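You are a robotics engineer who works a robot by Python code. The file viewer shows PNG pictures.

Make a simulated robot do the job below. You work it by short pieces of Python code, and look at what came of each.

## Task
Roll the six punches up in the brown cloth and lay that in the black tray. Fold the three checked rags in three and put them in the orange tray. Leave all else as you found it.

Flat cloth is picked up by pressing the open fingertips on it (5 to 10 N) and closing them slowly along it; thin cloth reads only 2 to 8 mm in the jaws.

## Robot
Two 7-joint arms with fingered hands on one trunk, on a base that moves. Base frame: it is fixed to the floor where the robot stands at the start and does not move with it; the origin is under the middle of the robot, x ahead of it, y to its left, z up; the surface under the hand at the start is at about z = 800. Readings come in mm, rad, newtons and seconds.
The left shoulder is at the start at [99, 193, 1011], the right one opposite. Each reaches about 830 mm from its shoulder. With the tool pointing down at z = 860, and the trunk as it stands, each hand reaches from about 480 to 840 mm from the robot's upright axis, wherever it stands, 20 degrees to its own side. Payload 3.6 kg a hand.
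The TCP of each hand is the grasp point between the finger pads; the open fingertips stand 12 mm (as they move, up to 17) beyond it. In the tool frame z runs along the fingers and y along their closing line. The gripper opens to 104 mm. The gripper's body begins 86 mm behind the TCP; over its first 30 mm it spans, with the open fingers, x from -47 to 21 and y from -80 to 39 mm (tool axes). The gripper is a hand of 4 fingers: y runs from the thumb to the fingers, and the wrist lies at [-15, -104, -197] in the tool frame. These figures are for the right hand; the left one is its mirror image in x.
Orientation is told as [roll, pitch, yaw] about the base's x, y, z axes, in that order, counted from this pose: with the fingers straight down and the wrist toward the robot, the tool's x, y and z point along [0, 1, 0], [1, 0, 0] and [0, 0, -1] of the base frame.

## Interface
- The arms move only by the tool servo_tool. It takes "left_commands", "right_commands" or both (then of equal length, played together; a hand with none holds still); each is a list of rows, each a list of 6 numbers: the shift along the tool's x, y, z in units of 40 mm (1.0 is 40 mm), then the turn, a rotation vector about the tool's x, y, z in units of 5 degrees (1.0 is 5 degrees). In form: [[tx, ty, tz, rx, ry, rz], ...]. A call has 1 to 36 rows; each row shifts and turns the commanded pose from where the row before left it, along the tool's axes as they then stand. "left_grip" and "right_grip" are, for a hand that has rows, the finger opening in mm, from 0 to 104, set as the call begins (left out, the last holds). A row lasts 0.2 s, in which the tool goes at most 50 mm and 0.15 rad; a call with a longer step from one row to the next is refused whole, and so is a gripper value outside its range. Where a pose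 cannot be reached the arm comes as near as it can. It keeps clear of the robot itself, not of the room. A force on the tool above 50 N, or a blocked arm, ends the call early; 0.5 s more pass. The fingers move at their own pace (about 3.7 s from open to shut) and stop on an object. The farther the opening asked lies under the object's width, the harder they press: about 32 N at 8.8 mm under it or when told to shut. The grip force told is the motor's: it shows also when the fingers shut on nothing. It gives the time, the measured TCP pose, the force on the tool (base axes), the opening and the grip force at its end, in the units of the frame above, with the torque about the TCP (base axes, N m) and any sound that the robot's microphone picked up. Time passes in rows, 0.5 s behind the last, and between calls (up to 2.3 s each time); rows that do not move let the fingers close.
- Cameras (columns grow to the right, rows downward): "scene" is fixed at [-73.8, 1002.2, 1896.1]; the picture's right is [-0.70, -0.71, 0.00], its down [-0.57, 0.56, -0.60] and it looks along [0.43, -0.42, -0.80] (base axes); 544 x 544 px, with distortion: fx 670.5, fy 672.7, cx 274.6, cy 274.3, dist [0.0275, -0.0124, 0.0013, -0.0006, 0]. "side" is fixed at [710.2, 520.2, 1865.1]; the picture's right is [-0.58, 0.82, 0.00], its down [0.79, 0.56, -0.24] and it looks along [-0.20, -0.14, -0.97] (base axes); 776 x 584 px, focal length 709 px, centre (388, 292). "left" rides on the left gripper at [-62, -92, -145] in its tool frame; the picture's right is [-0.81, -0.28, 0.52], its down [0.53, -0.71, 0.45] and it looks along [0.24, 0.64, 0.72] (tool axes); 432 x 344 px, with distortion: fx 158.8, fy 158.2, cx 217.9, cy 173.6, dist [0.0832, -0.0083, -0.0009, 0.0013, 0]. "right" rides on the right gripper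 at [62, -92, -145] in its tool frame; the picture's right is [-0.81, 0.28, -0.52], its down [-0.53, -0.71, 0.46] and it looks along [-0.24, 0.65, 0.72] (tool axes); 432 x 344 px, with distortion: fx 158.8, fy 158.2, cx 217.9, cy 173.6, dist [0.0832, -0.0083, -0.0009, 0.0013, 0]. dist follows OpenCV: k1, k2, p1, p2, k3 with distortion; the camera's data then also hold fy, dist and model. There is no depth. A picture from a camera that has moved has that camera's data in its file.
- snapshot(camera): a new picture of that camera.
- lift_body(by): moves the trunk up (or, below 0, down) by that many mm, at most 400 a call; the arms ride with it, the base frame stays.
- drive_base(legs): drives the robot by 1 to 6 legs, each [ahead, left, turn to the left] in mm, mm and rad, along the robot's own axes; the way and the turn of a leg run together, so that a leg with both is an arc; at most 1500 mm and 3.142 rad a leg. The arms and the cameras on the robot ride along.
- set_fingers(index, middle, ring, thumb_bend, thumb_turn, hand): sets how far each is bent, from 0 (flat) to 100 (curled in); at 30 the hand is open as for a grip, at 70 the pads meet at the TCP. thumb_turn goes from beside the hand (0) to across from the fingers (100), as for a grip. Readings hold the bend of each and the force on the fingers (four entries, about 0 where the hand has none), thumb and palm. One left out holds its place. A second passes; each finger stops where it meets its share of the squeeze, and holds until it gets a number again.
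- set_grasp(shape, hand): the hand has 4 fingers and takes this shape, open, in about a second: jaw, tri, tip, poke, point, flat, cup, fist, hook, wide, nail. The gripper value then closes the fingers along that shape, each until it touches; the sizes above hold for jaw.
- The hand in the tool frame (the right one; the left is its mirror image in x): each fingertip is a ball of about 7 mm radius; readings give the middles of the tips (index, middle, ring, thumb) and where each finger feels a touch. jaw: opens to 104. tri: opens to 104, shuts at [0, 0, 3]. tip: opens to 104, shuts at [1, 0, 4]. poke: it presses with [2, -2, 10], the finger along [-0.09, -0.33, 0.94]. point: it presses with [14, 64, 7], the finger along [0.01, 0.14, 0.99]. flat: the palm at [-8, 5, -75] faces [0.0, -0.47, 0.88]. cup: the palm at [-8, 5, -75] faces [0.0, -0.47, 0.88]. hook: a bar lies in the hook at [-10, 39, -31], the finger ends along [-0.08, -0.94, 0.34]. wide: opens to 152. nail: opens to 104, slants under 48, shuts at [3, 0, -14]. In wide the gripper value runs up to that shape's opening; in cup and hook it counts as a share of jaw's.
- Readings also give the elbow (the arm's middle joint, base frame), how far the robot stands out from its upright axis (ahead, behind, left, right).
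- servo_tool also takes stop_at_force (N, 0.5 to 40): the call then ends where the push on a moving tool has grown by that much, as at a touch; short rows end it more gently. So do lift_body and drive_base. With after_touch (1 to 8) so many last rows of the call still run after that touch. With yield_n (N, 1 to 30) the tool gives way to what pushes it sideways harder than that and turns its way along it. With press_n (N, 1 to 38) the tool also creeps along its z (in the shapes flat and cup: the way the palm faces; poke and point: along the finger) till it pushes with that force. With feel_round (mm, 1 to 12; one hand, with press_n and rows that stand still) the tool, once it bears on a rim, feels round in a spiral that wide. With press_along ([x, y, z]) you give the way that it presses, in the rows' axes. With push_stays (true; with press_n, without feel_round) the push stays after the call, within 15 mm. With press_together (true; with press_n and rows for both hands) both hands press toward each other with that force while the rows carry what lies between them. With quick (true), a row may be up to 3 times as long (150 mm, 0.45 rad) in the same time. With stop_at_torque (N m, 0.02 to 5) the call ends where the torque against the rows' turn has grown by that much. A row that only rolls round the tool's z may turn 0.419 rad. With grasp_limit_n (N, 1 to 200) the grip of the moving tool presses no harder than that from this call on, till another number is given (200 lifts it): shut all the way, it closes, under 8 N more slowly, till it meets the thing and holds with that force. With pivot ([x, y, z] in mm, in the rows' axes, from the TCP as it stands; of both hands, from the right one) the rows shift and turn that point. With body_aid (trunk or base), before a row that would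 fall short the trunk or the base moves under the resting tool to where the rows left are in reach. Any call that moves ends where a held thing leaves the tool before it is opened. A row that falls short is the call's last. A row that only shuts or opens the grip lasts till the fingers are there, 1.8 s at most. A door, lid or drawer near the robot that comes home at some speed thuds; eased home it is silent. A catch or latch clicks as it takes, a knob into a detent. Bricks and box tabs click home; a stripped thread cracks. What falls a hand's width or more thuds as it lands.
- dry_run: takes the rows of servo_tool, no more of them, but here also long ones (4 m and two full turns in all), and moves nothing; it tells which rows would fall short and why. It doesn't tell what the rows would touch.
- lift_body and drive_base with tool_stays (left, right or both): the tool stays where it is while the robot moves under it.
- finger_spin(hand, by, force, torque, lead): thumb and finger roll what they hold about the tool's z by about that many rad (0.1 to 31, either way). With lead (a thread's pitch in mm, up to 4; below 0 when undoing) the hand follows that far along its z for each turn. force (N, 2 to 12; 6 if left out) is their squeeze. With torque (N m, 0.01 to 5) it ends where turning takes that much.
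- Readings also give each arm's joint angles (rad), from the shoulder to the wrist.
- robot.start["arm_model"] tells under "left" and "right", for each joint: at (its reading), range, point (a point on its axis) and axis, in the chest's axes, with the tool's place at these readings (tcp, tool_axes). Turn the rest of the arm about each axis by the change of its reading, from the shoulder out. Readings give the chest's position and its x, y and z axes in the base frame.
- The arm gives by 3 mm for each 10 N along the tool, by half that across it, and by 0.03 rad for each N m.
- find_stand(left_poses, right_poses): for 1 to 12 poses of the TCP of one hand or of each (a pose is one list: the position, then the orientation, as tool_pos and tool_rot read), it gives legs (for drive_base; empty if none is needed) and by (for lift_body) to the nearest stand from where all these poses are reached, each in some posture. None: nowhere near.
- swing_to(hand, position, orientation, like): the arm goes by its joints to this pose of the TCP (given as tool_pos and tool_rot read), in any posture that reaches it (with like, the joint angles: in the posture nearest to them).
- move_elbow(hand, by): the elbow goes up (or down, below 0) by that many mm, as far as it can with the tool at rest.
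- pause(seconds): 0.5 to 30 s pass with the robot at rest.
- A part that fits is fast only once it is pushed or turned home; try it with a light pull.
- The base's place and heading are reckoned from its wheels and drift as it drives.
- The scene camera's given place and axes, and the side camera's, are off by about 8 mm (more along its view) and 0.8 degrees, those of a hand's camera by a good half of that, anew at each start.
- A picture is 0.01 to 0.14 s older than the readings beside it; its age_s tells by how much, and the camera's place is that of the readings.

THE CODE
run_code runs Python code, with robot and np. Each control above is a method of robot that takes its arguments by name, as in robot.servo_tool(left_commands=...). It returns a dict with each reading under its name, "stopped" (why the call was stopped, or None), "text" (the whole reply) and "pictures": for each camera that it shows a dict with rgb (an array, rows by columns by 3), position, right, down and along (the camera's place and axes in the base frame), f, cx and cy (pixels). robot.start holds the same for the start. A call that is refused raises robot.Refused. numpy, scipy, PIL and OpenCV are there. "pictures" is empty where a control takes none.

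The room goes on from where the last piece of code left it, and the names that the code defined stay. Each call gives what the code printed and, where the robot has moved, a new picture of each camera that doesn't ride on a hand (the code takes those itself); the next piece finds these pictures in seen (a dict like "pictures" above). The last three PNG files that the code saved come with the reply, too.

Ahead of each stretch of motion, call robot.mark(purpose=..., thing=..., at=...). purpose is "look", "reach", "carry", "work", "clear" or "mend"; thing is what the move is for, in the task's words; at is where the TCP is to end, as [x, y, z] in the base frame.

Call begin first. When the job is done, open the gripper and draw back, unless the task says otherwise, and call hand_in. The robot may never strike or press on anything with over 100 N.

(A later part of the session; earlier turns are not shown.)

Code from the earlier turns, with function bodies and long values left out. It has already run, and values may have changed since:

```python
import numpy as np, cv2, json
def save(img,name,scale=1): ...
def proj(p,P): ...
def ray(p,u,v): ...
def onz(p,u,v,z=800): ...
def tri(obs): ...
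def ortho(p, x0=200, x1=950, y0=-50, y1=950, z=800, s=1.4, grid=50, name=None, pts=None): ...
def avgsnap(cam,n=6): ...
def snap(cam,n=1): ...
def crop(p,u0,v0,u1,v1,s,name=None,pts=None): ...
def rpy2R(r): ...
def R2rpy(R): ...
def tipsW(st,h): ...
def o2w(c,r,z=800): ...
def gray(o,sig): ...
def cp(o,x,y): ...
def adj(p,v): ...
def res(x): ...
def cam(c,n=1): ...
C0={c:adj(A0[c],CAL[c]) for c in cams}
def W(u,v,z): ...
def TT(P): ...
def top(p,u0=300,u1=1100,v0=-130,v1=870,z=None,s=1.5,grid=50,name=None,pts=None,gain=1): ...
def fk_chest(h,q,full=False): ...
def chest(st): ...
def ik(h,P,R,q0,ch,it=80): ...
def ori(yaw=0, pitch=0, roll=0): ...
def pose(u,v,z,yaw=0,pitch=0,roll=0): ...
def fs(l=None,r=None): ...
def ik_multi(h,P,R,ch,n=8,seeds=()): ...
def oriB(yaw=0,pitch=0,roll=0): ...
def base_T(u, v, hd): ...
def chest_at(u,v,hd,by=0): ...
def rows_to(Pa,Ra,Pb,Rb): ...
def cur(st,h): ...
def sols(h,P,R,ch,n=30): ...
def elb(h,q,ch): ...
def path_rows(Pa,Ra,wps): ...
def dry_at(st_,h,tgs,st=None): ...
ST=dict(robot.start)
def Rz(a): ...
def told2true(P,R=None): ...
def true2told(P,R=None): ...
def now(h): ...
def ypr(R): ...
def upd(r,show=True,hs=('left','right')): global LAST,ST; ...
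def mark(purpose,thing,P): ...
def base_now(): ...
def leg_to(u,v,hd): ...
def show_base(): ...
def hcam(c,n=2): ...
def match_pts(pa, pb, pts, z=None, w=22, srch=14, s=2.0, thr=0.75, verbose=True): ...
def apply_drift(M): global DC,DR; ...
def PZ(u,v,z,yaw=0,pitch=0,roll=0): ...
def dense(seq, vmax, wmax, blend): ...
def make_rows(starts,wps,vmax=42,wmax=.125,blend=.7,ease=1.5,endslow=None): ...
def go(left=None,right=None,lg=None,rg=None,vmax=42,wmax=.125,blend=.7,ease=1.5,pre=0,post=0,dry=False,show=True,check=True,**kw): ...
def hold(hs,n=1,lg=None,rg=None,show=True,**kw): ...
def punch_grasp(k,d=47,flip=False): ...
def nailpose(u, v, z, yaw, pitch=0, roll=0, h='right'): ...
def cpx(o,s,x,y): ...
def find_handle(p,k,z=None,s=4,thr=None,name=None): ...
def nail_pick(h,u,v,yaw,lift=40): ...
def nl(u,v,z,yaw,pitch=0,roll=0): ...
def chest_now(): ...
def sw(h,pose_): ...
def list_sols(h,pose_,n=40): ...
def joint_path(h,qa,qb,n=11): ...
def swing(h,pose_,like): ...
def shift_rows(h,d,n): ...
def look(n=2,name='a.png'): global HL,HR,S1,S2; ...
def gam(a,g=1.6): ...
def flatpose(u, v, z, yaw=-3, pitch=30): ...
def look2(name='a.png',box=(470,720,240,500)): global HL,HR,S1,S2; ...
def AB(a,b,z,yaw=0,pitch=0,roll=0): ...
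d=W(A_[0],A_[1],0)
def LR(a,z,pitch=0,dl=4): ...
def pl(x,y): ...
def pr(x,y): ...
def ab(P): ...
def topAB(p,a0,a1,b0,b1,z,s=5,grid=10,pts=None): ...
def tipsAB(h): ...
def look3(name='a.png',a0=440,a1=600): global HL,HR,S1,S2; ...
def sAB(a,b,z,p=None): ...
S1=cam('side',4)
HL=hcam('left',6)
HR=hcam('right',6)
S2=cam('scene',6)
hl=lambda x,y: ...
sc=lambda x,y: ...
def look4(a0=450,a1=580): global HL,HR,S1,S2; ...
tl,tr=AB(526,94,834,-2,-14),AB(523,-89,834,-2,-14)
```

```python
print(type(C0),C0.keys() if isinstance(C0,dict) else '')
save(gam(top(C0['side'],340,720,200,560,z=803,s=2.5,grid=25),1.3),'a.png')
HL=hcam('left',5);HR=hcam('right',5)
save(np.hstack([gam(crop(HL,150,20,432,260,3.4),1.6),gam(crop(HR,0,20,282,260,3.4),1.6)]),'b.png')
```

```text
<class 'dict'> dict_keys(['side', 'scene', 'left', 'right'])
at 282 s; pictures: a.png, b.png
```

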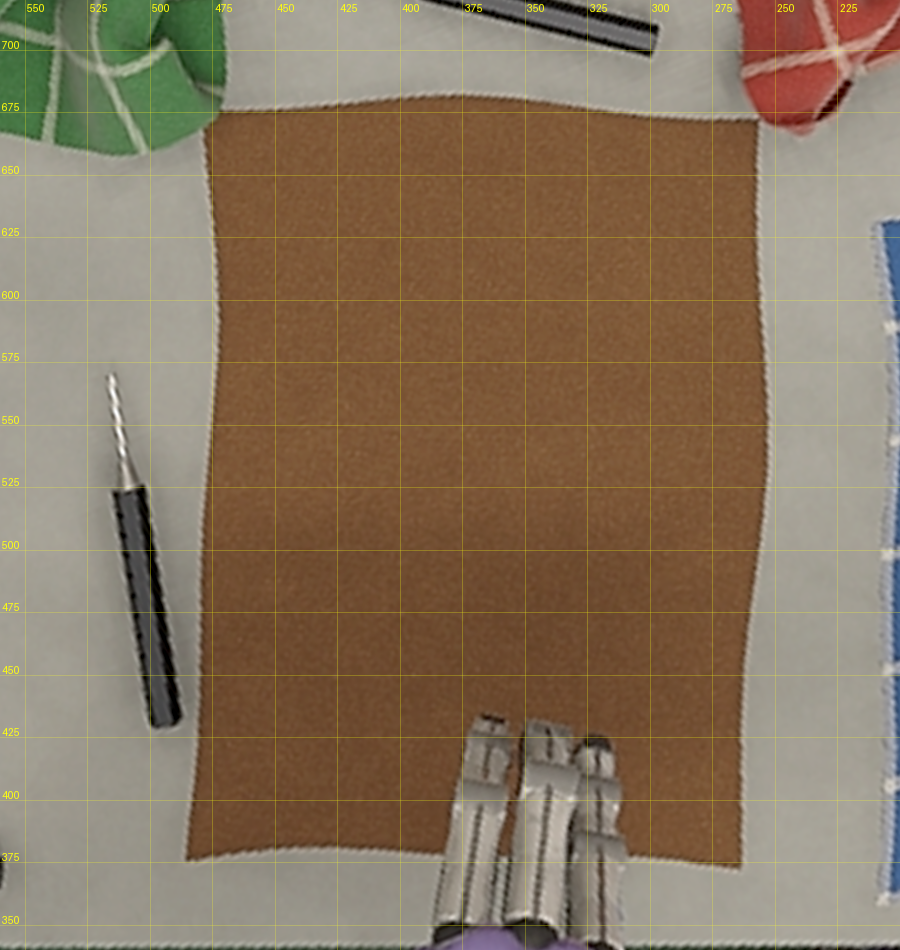

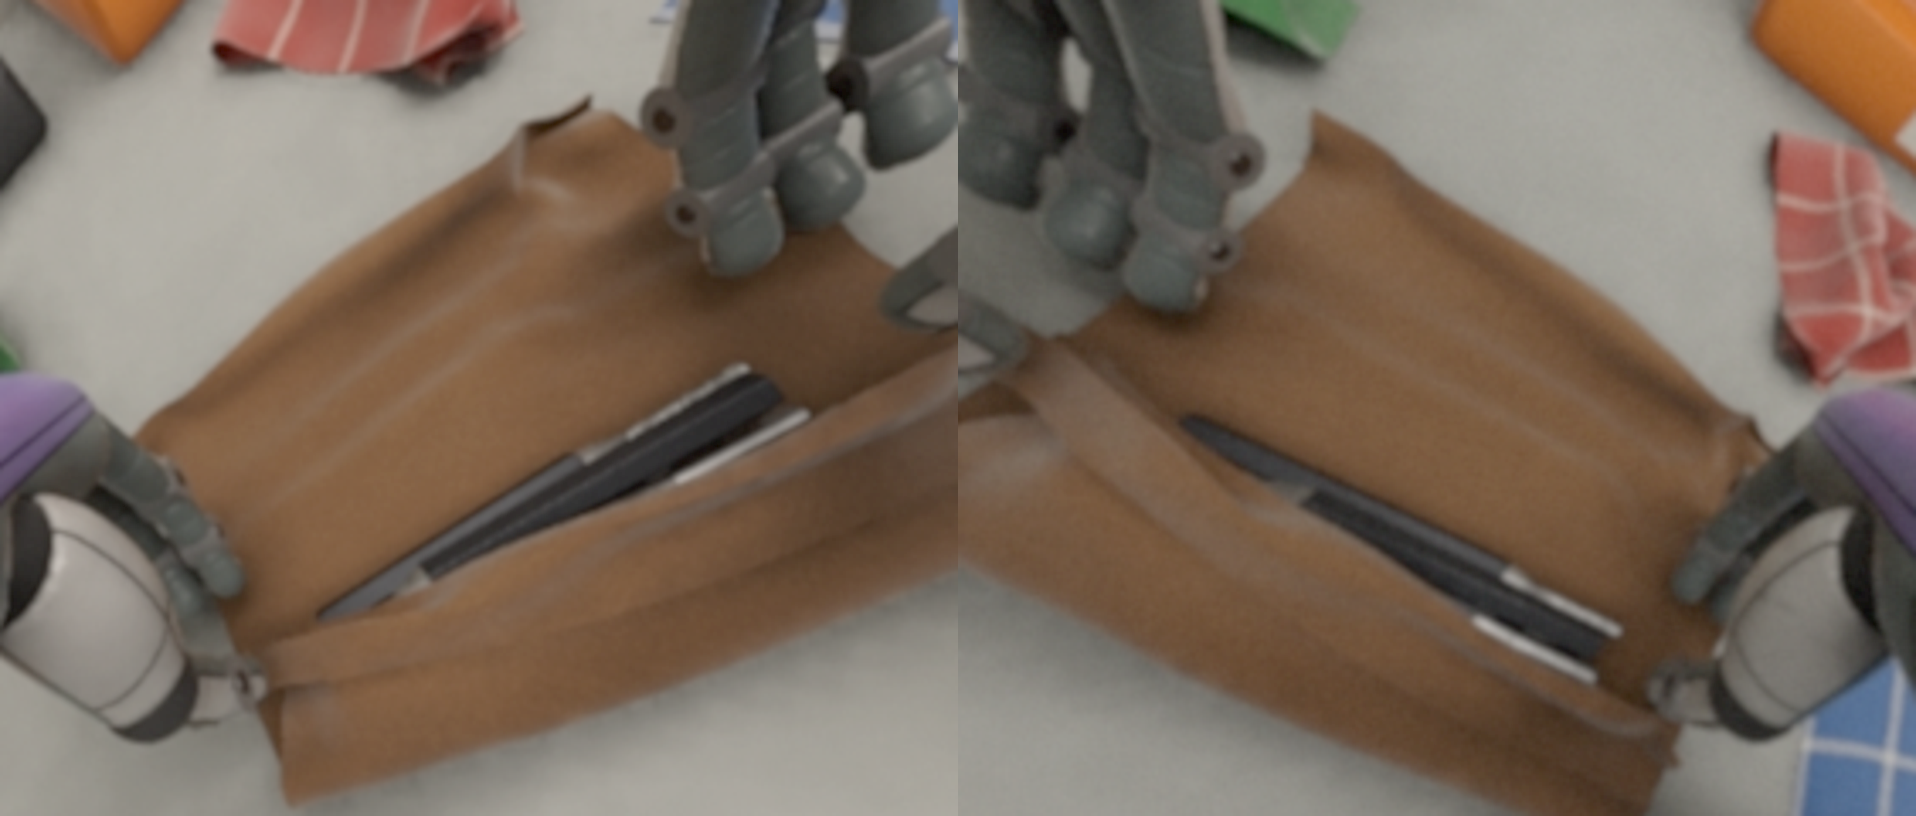

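```python
tl,tr=LR(634,846)
mark('reach','far end of the brown cloth',tr[0])
go(left=[AB(546,95,848,-2,-12),AB(590,88,860,-3,-5),tl],right=[AB(543,-89,848,-2,-12),AB(585,-83,860,3,-5),tr],lg=28,rg=28,vmax=18)
HL=hcam('left',4);HR=hcam('right',4);S1=cam('side',4);S2=cam('scene',4)
save(np.hstack([gam(crop(HL,190,50,432,290,3.9),1.6),gam(crop(HR,0,50,242,290,3.9),1.6)]),'a.png')
save(topAB(S1,450,670,-120,120,812,4.5),'b.png')
save(gam(crop(S2,230,235,350,350,8),1.6),'c.png')
```

```text
t 283.5 stopped: None
  left uvz [648.6 432.2 846.2] ypr [-11.7  -0.2  -0.1] w 28.1 g 0.0 F [-0.7 -0.4  0.1] ff [0.1, 0.0, 0.1, 0.0, 0.0, 0.0] elb [ 367.  692. 1027.] q [1.412, 0.415, -1.14, 1.539, 0.546, -1.222, 0.822]
  right uvz [617.  274.8 847.3] ypr [-2.4  0.3 -0.2] w 27.3 g 0.0 F [-0.6 -0.3  0.3] ff [0.1, 0.1, 0.0, 0.1, 0.1, 0.1] elb [ 322.   48. 1012.] q [1.26, 0.606, -1.005, 1.778, 0.438, -1.372, 0.988]
  extra {"left joints allow a turn about the tool's z of": [1.571, -1.222], "right joints allow a turn about the tool's z of": [0.873, -2.443]}
at 284 s; pictures: scene, side, a.png, b.png, c.png
```

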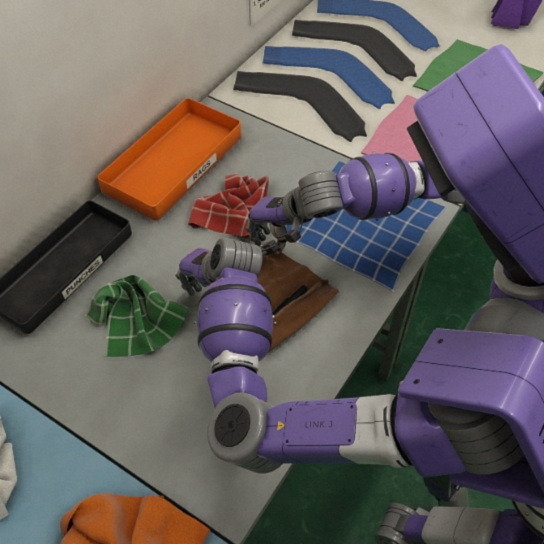

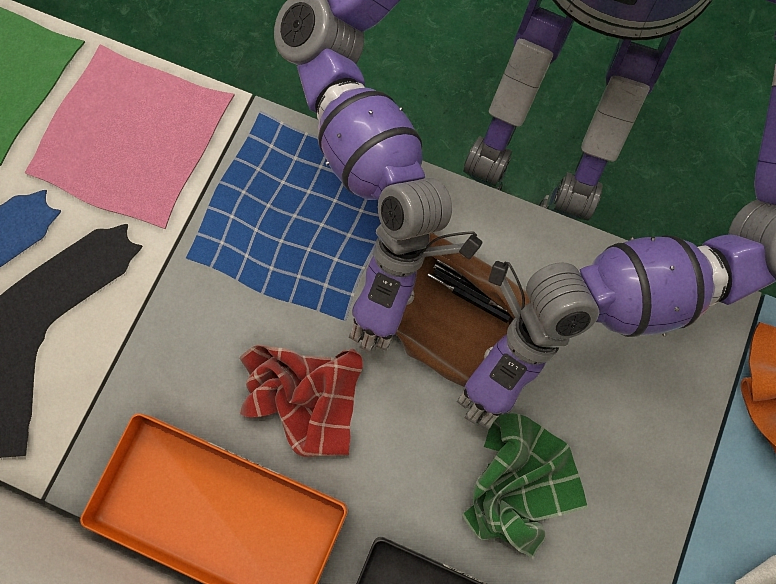

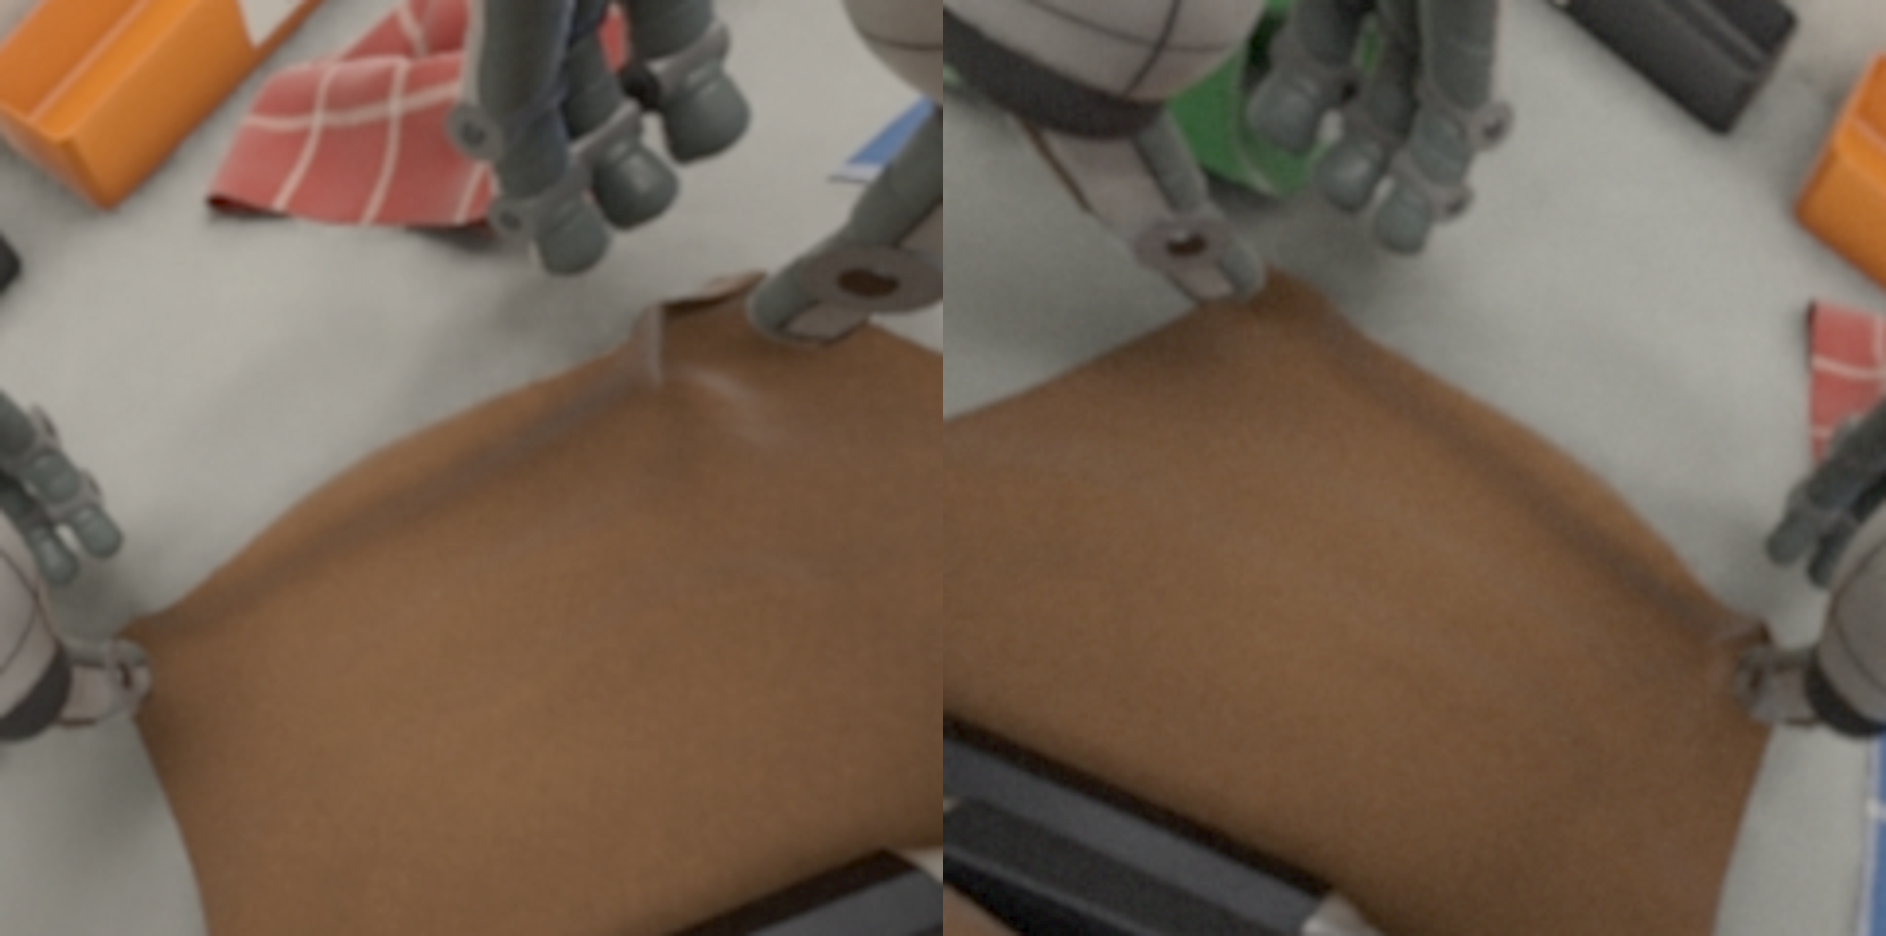

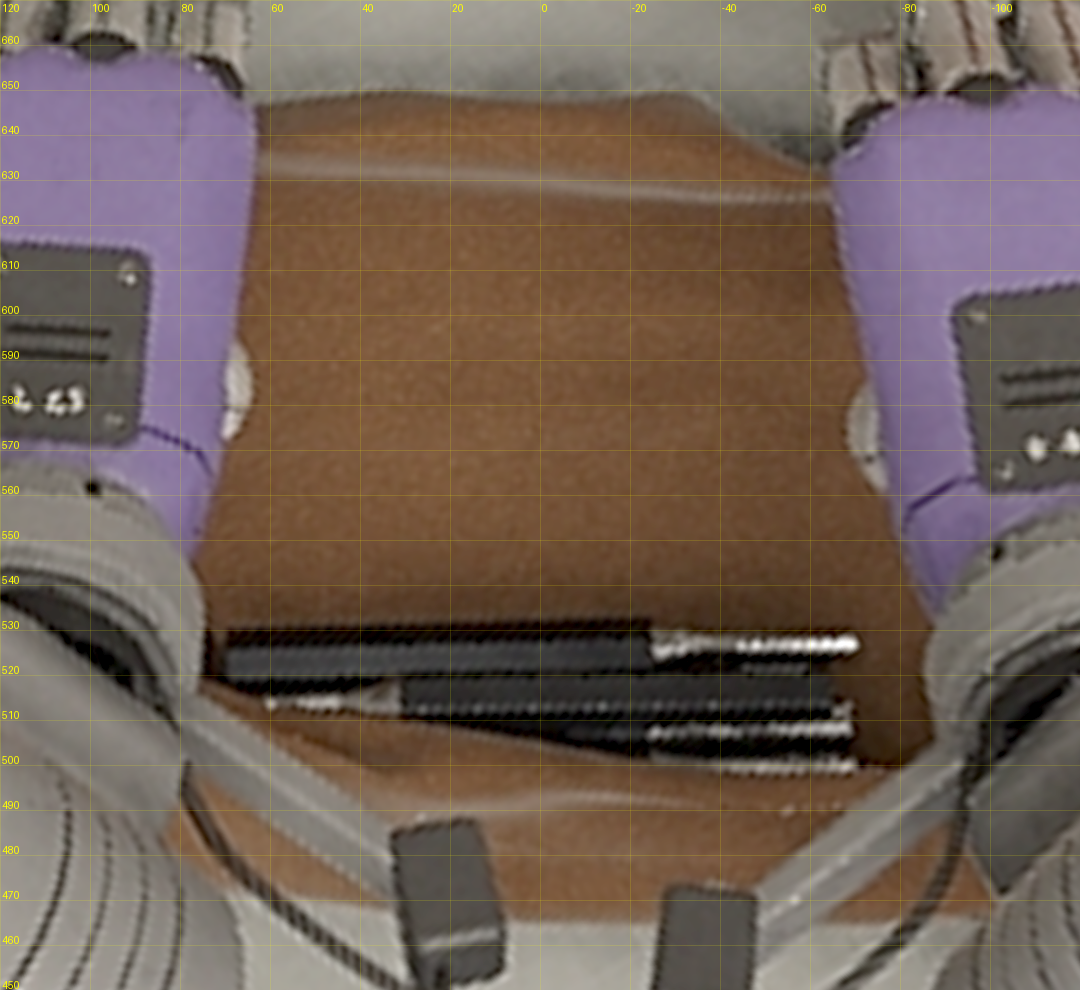

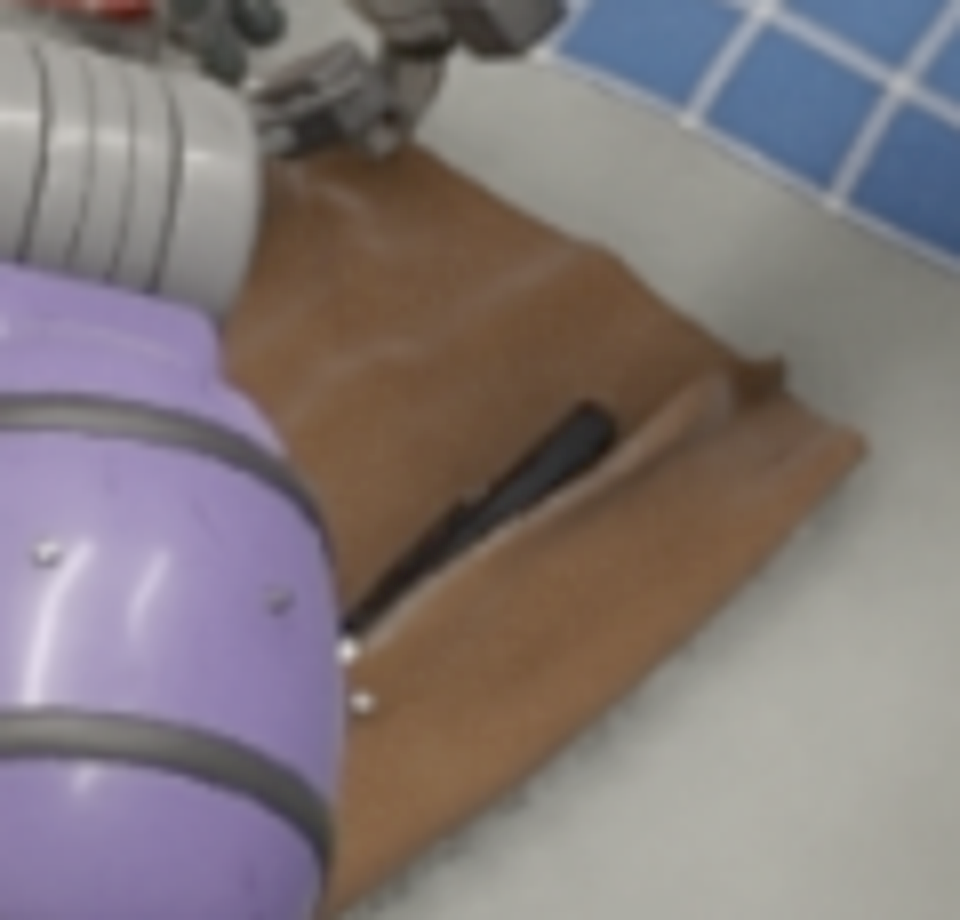

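```python
def TH_(h,a,b,z,pitch=8,toe=15,lean=15,w=56):
    s=1 if h=='left' else -1
    P,R=AB(a,b,z,-s*toe,pitch,-s*lean)
    return (P-R@np.array([0,-(w/2+7),3.3]),R)
prof=[(453,845),(456,820),(468,821),(477,828),(495,839.5),(519,839.5),(531,830),(540,819)]
L0=[AB(600,80,868,-5,2,-3),TH_('left',490,48,872),TH_('left',455,43,862),TH_('left',453+4,43,845)]
R0_=[AB(595,-78,868,7,2,3),TH_('right',490,-46,872),TH_('right',452,-41,862),TH_('right',453,-41,845)]
print(go(left=L0,right=R0_,dry=True,vmax=22))
Ls=[TH_('left',a+(4 if i<2 else 0),43,z) for i,(a,z) in enumerate(prof)][1:];Rs=[TH_('right',a,-41,z) for a,z in prof][1:]
print(go(left=L0+Ls,right=R0_+Rs,dry=True,vmax=22))
print(ab(L0[-1][0]),ab(R0_[-1][0]),sw('left',L0[-1]),sw('right',R0_[-1]))
```

```text
11 rows ok
{}
16 rows ok
{}
[490.3  35.  853. ] [486.3 -33.  853. ] 337.8122696545897 300.08429797342046
at 284 s; pictures: scene, side
```

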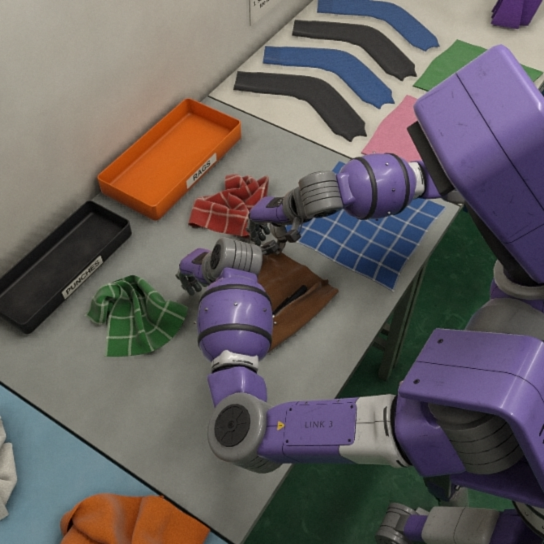

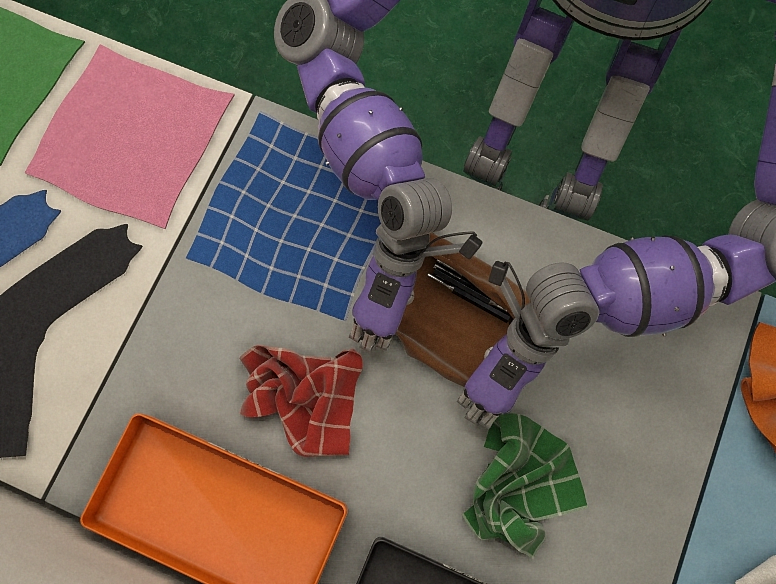

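```python
def T2(a,z,dl=0): return TH_('left',a+dl,49,z,10,15,15,80),TH_('right',a,-46,z,10,15,15,80)
w=[T2(490,872),T2(453,862,4),T2(453,843,4),T2(456,821,4)]
mark('mend','near flap of the brown cloth',w[-1][1][0])
go(left=[AB(600,80,870,-5,2,-3)]+[x[0] for x in w[:3]],right=[AB(595,-78,870,7,2,3)]+[x[1] for x in w[:3]],lg=80,rg=80,vmax=24)
print(tipsAB('left'),tipsAB('right'))
look()
save(topAB(S1,440,600,-120,120,815,4.5),'b.png')
```

```text
t 286.0 stopped: None
  left uvz [507.1 409.3 854. ] ypr [-23.5  10.3 -14.7] w 80.2 g 0.1 F [-1.1 -0.9 -0.2] ff [0.0, 0.2, 0.1, 0.1, 0.0, 0.0] elb [276. 779. 995.] q [1.084, 0.73, -1.084, 2.128, 0.443, -0.974, 0.939]
  right uvz [491.8 337.7 854.1] ypr [ 6.4  9.9 15.1] w 81.5 g 0.0 F [-1.2 -0.6  0.2] ff [0.0, 0.0, 0.0, 0.0, 0.0, 0.0] elb [236.   1. 984.] q [0.913, 0.791, -0.983, 2.279, 0.202, -1.164, 1.203]
  extra {"left joints allow a turn about the tool's z of": [0.698, -1.222], "right joints allow a turn about the tool's z of": [1.396, -0.873]}
[[544.6, 19.1, 860.1], [550.2, 35.4, 856.3], [554.4, 52.1, 855.3], [455.9, 49.4, 842.0]] [[540.3, -15.9, 860.5], [545.4, -31.1, 855.7], [551.0, -48.6, 853.9], [451.6, -46.8, 842.5]]
at 286 s; pictures: scene, side, a.png, b.png
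```

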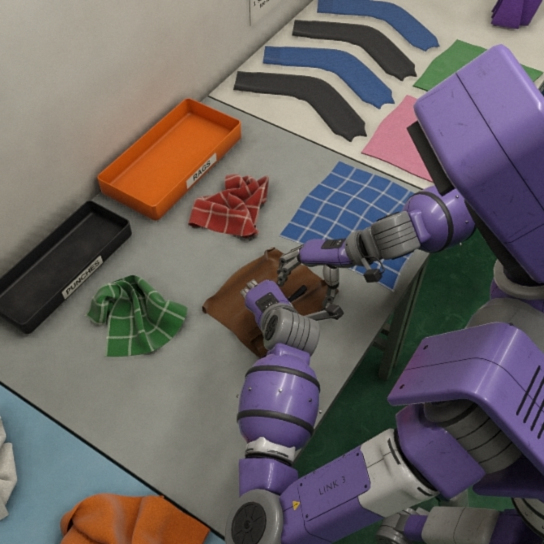

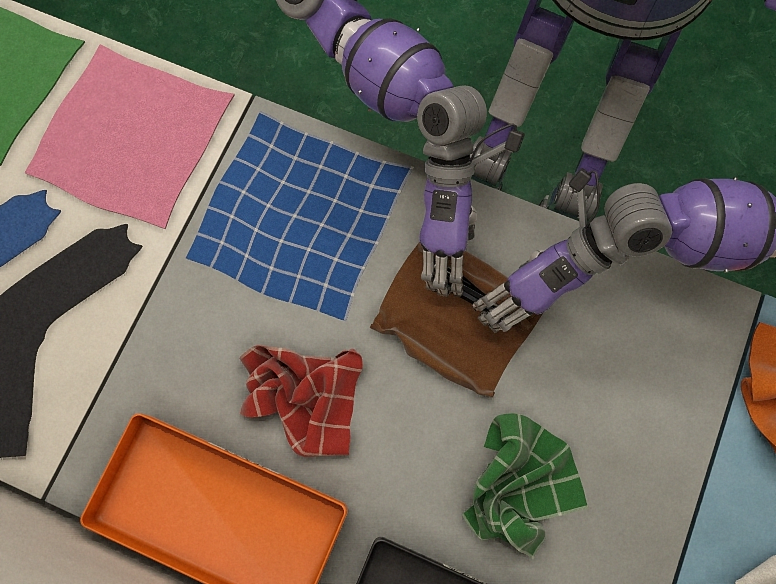

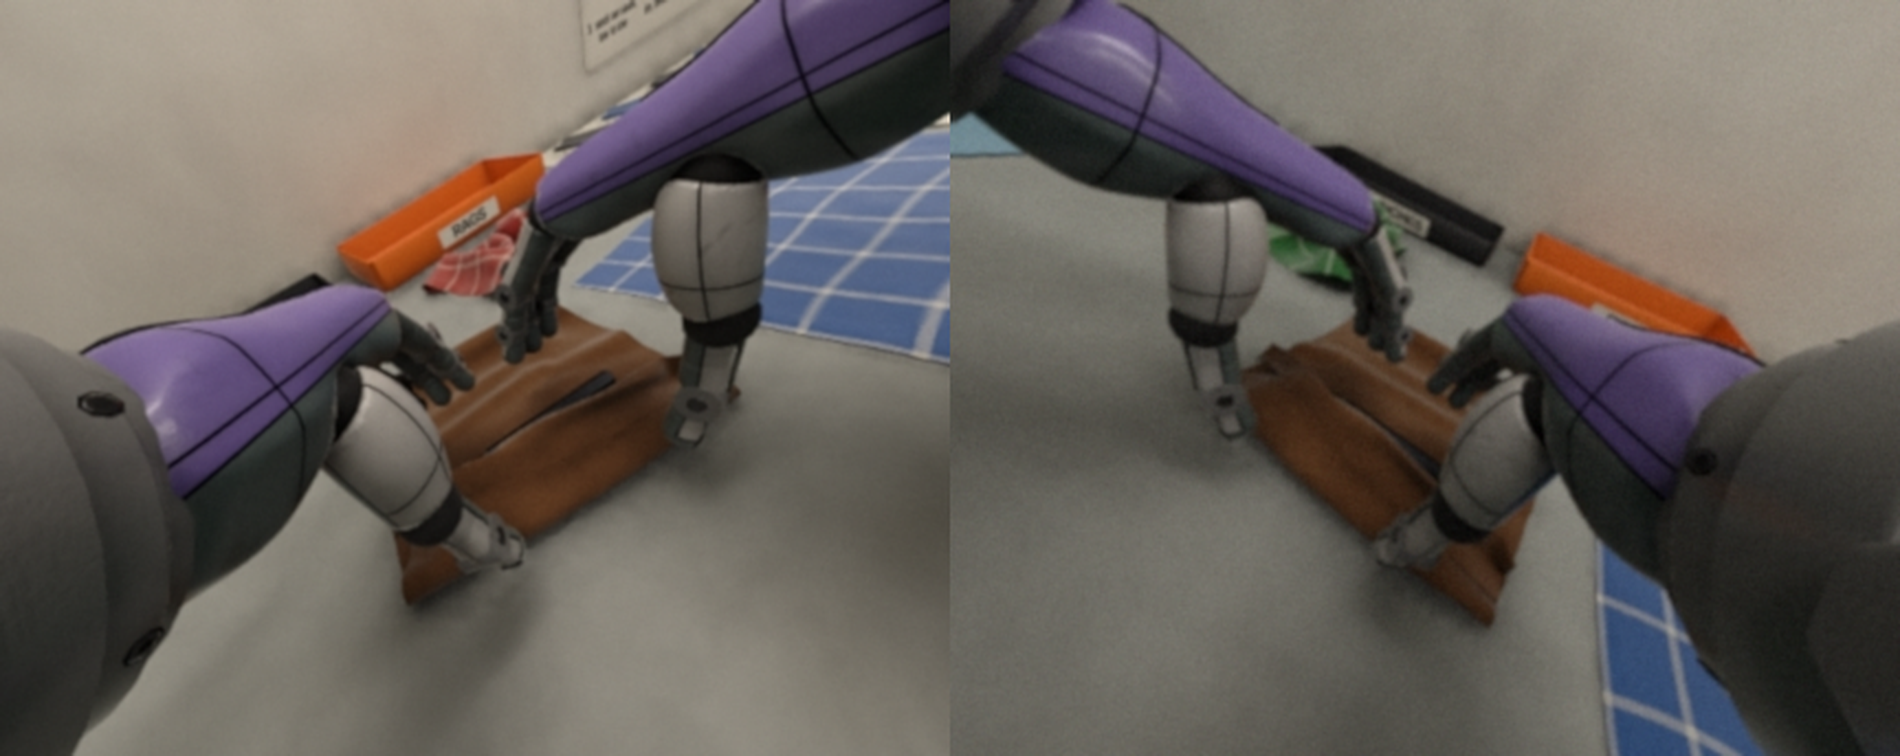

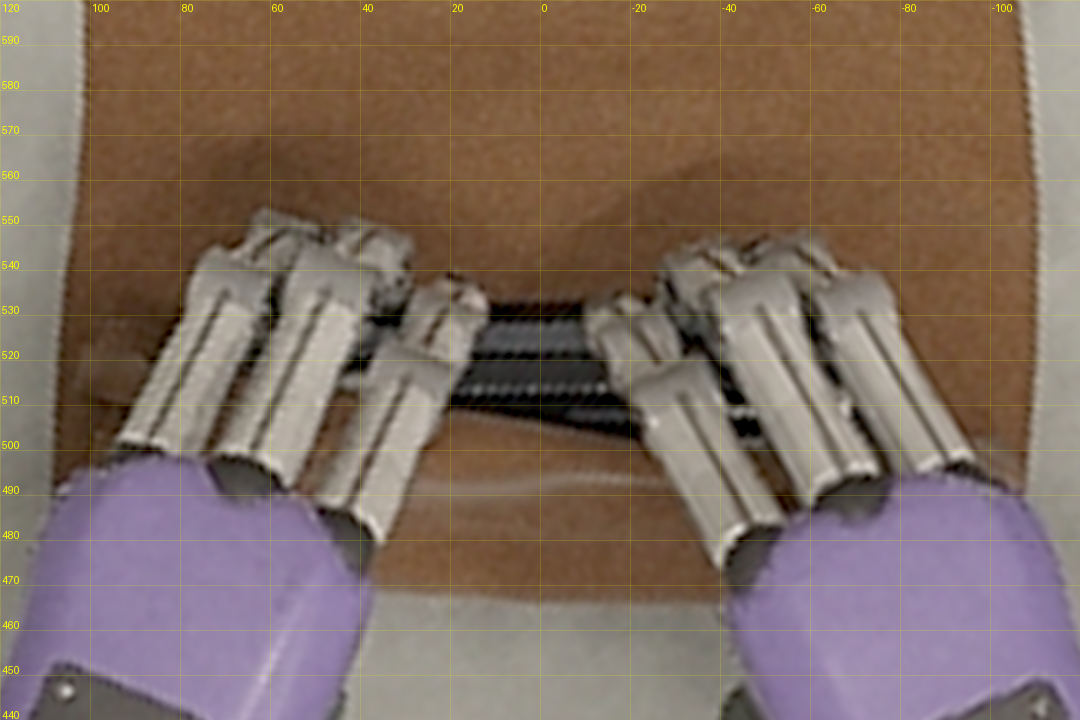

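```python
HL=hcam('left',10);HR=hcam('right',10)
def stretch(a,lo=1,hi=99):
    g=a.astype(float).mean(2);m=(a[...,0].astype(float)-a[...,2]>15)
    l,h=np.percentile(g[m],[lo,hi]);return np.clip((a.astype(float)-l*.5)/(h*1.5-l*.5)*255,0,255).astype(np.uint8)
save(stretch(crop(HL,170,130,350,290,8)),'a.png')
save(stretch(crop(HR,110,130,290,290,8)),'b.png')
```

```text
at 286 s; pictures: a.png, b.png
```

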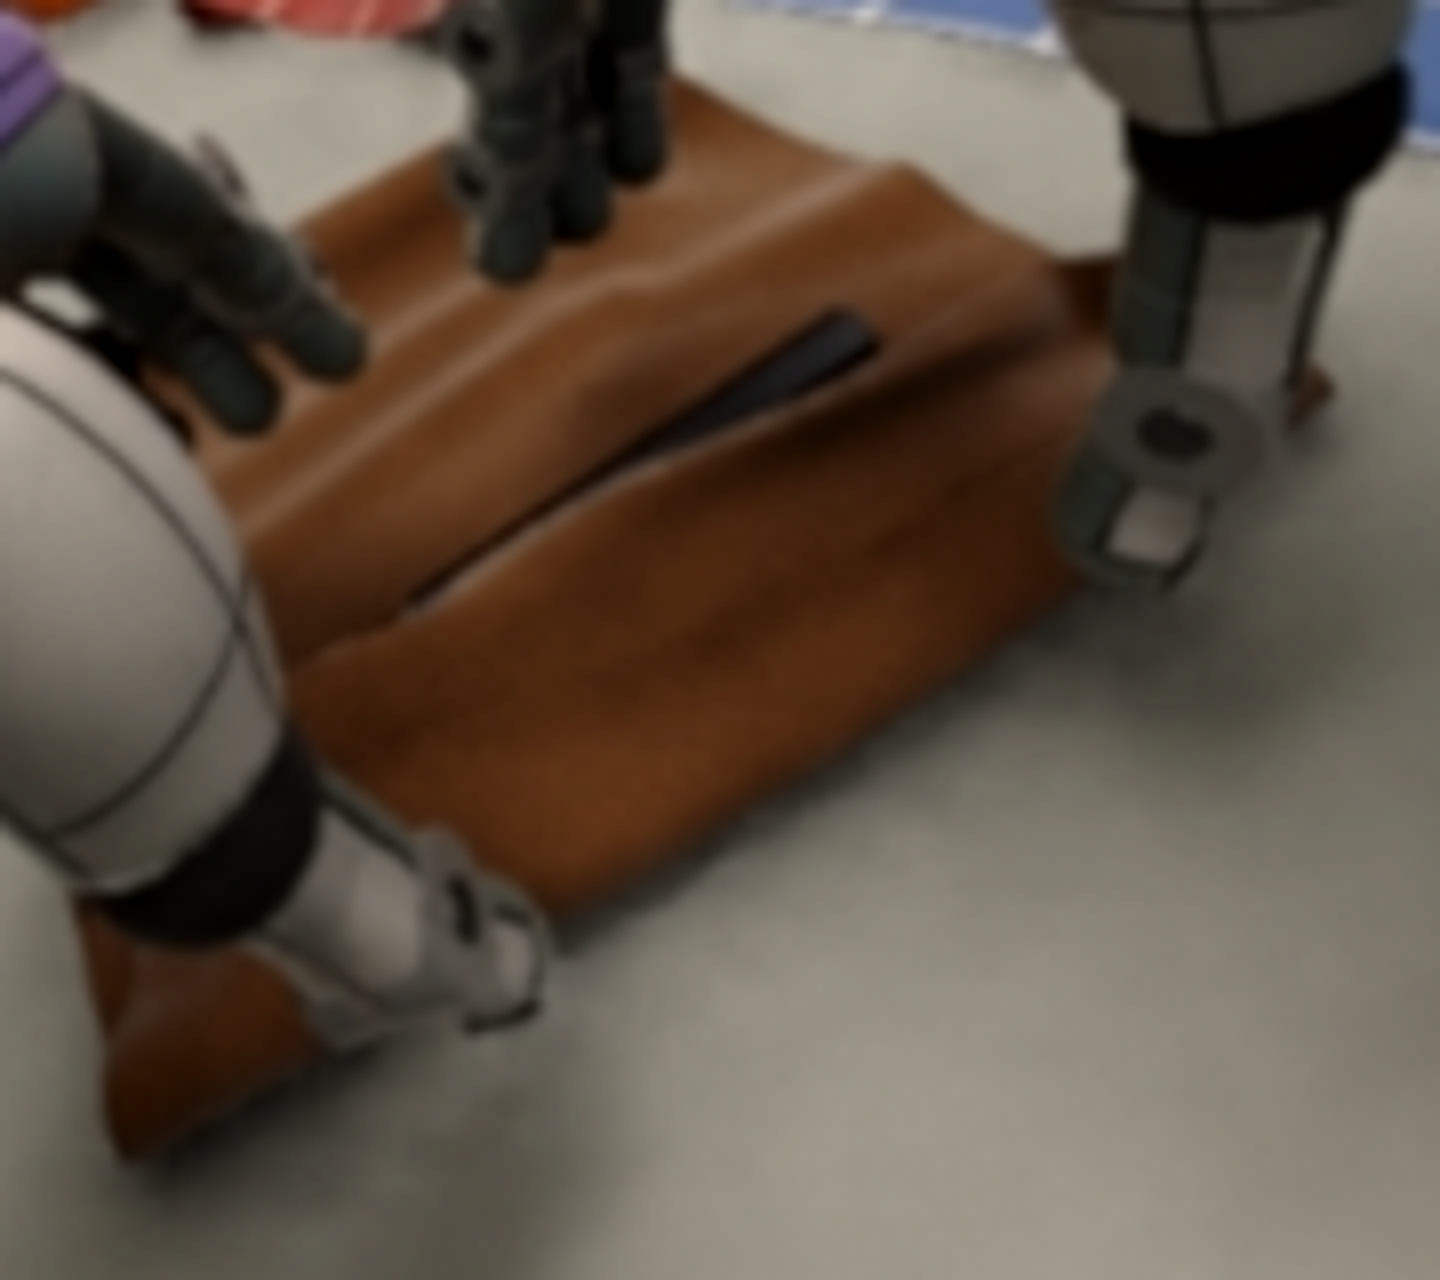

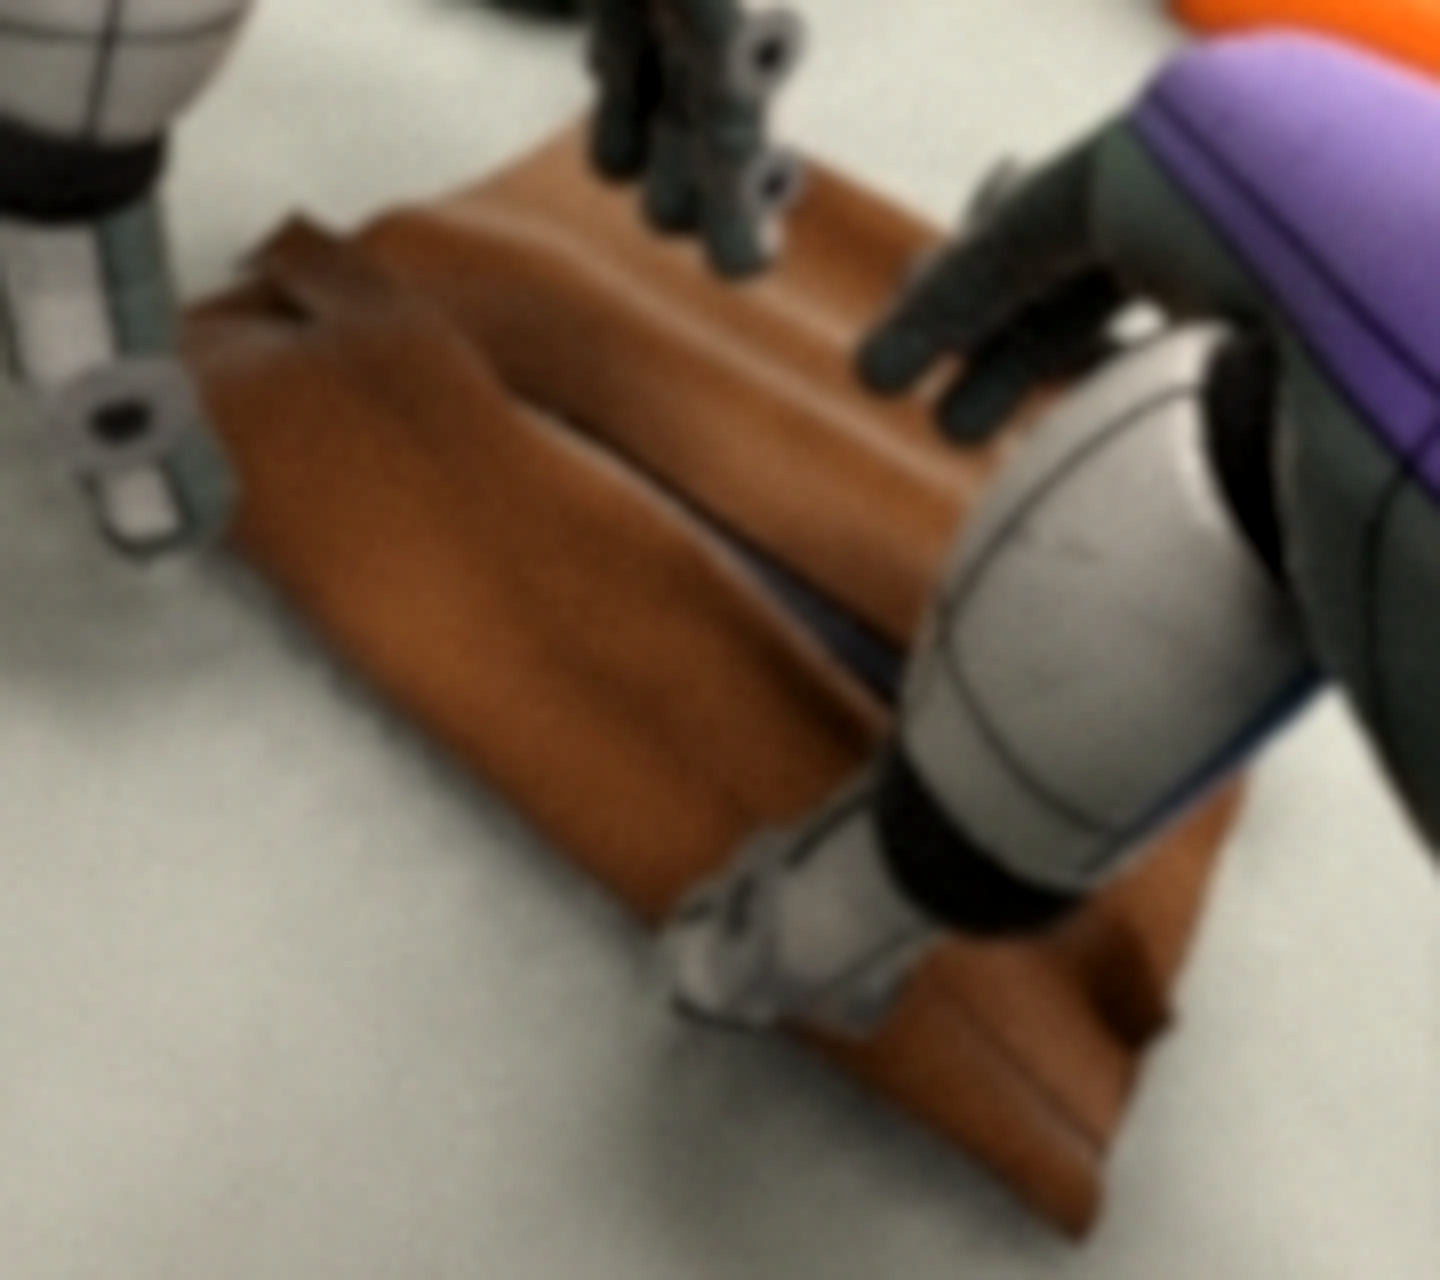

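```python
w=[T2(457,819,4),T2(469,820,1),T2(478,827),T2(496,838.5),T2(512,839)]
mark('work','near flap of the brown cloth',w[-1][1][0])
go(left=[x[0] for x in w],right=[x[1] for x in w],vmax=5,ease=0,blend=.4,stop_at_force=5)
print(tipsAB('left')[3],tipsAB('right')[3])
HL=hcam('left',4);HR=hcam('right',4);S1=cam('side',3);S2=cam('scene',3)
save(np.hstack([stretch(crop(HL,160,140,360,330,4.7)),stretch(crop(HR,80,140,280,330,4.7))]),'a.png')
save(np.hstack([cv2.resize(topAB(S1,440,600,-120,120,818,4.5),(1000,667)),cv2.resize(gam(crop(S2,235,260,345,360,8),1.6),(733,667))]),'b.png')
```

```text
t 290.1 stopped: None
  left uvz [561.6 400.8 849.7] ypr [-23.4   9.9 -15.1] w 80.2 g 0.0 F [-0.8 -0.7 -0.3] ff [0.0, 0.1, 0.0, 0.1, 0.0, 0.0] elb [ 306.  757. 1001.] q [1.196, 0.644, -1.101, 1.913, 0.562, -0.897, 0.848]
  right uvz [550.6 329.  849.9] ypr [ 6.5  9.8 15.1] w 81.5 g 0.0 F [-1.  -0.5  0.2] ff [0.0, 0.1, 0.0, 0.0, 0.1, 0.0] elb [262.  11. 991.] q [1.025, 0.75, -0.972, 2.08, 0.328, -1.058, 1.117]
  extra {"left joints allow a turn about the tool's z of": [0.524, -2.443], "right joints allow a turn about the tool's z of": [1.222, -0.698]}
[510.9, 48.9, 838.1] [511.0, -46.8, 838.4]
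at 290 s; pictures: scene, side, a.png, b.png
```

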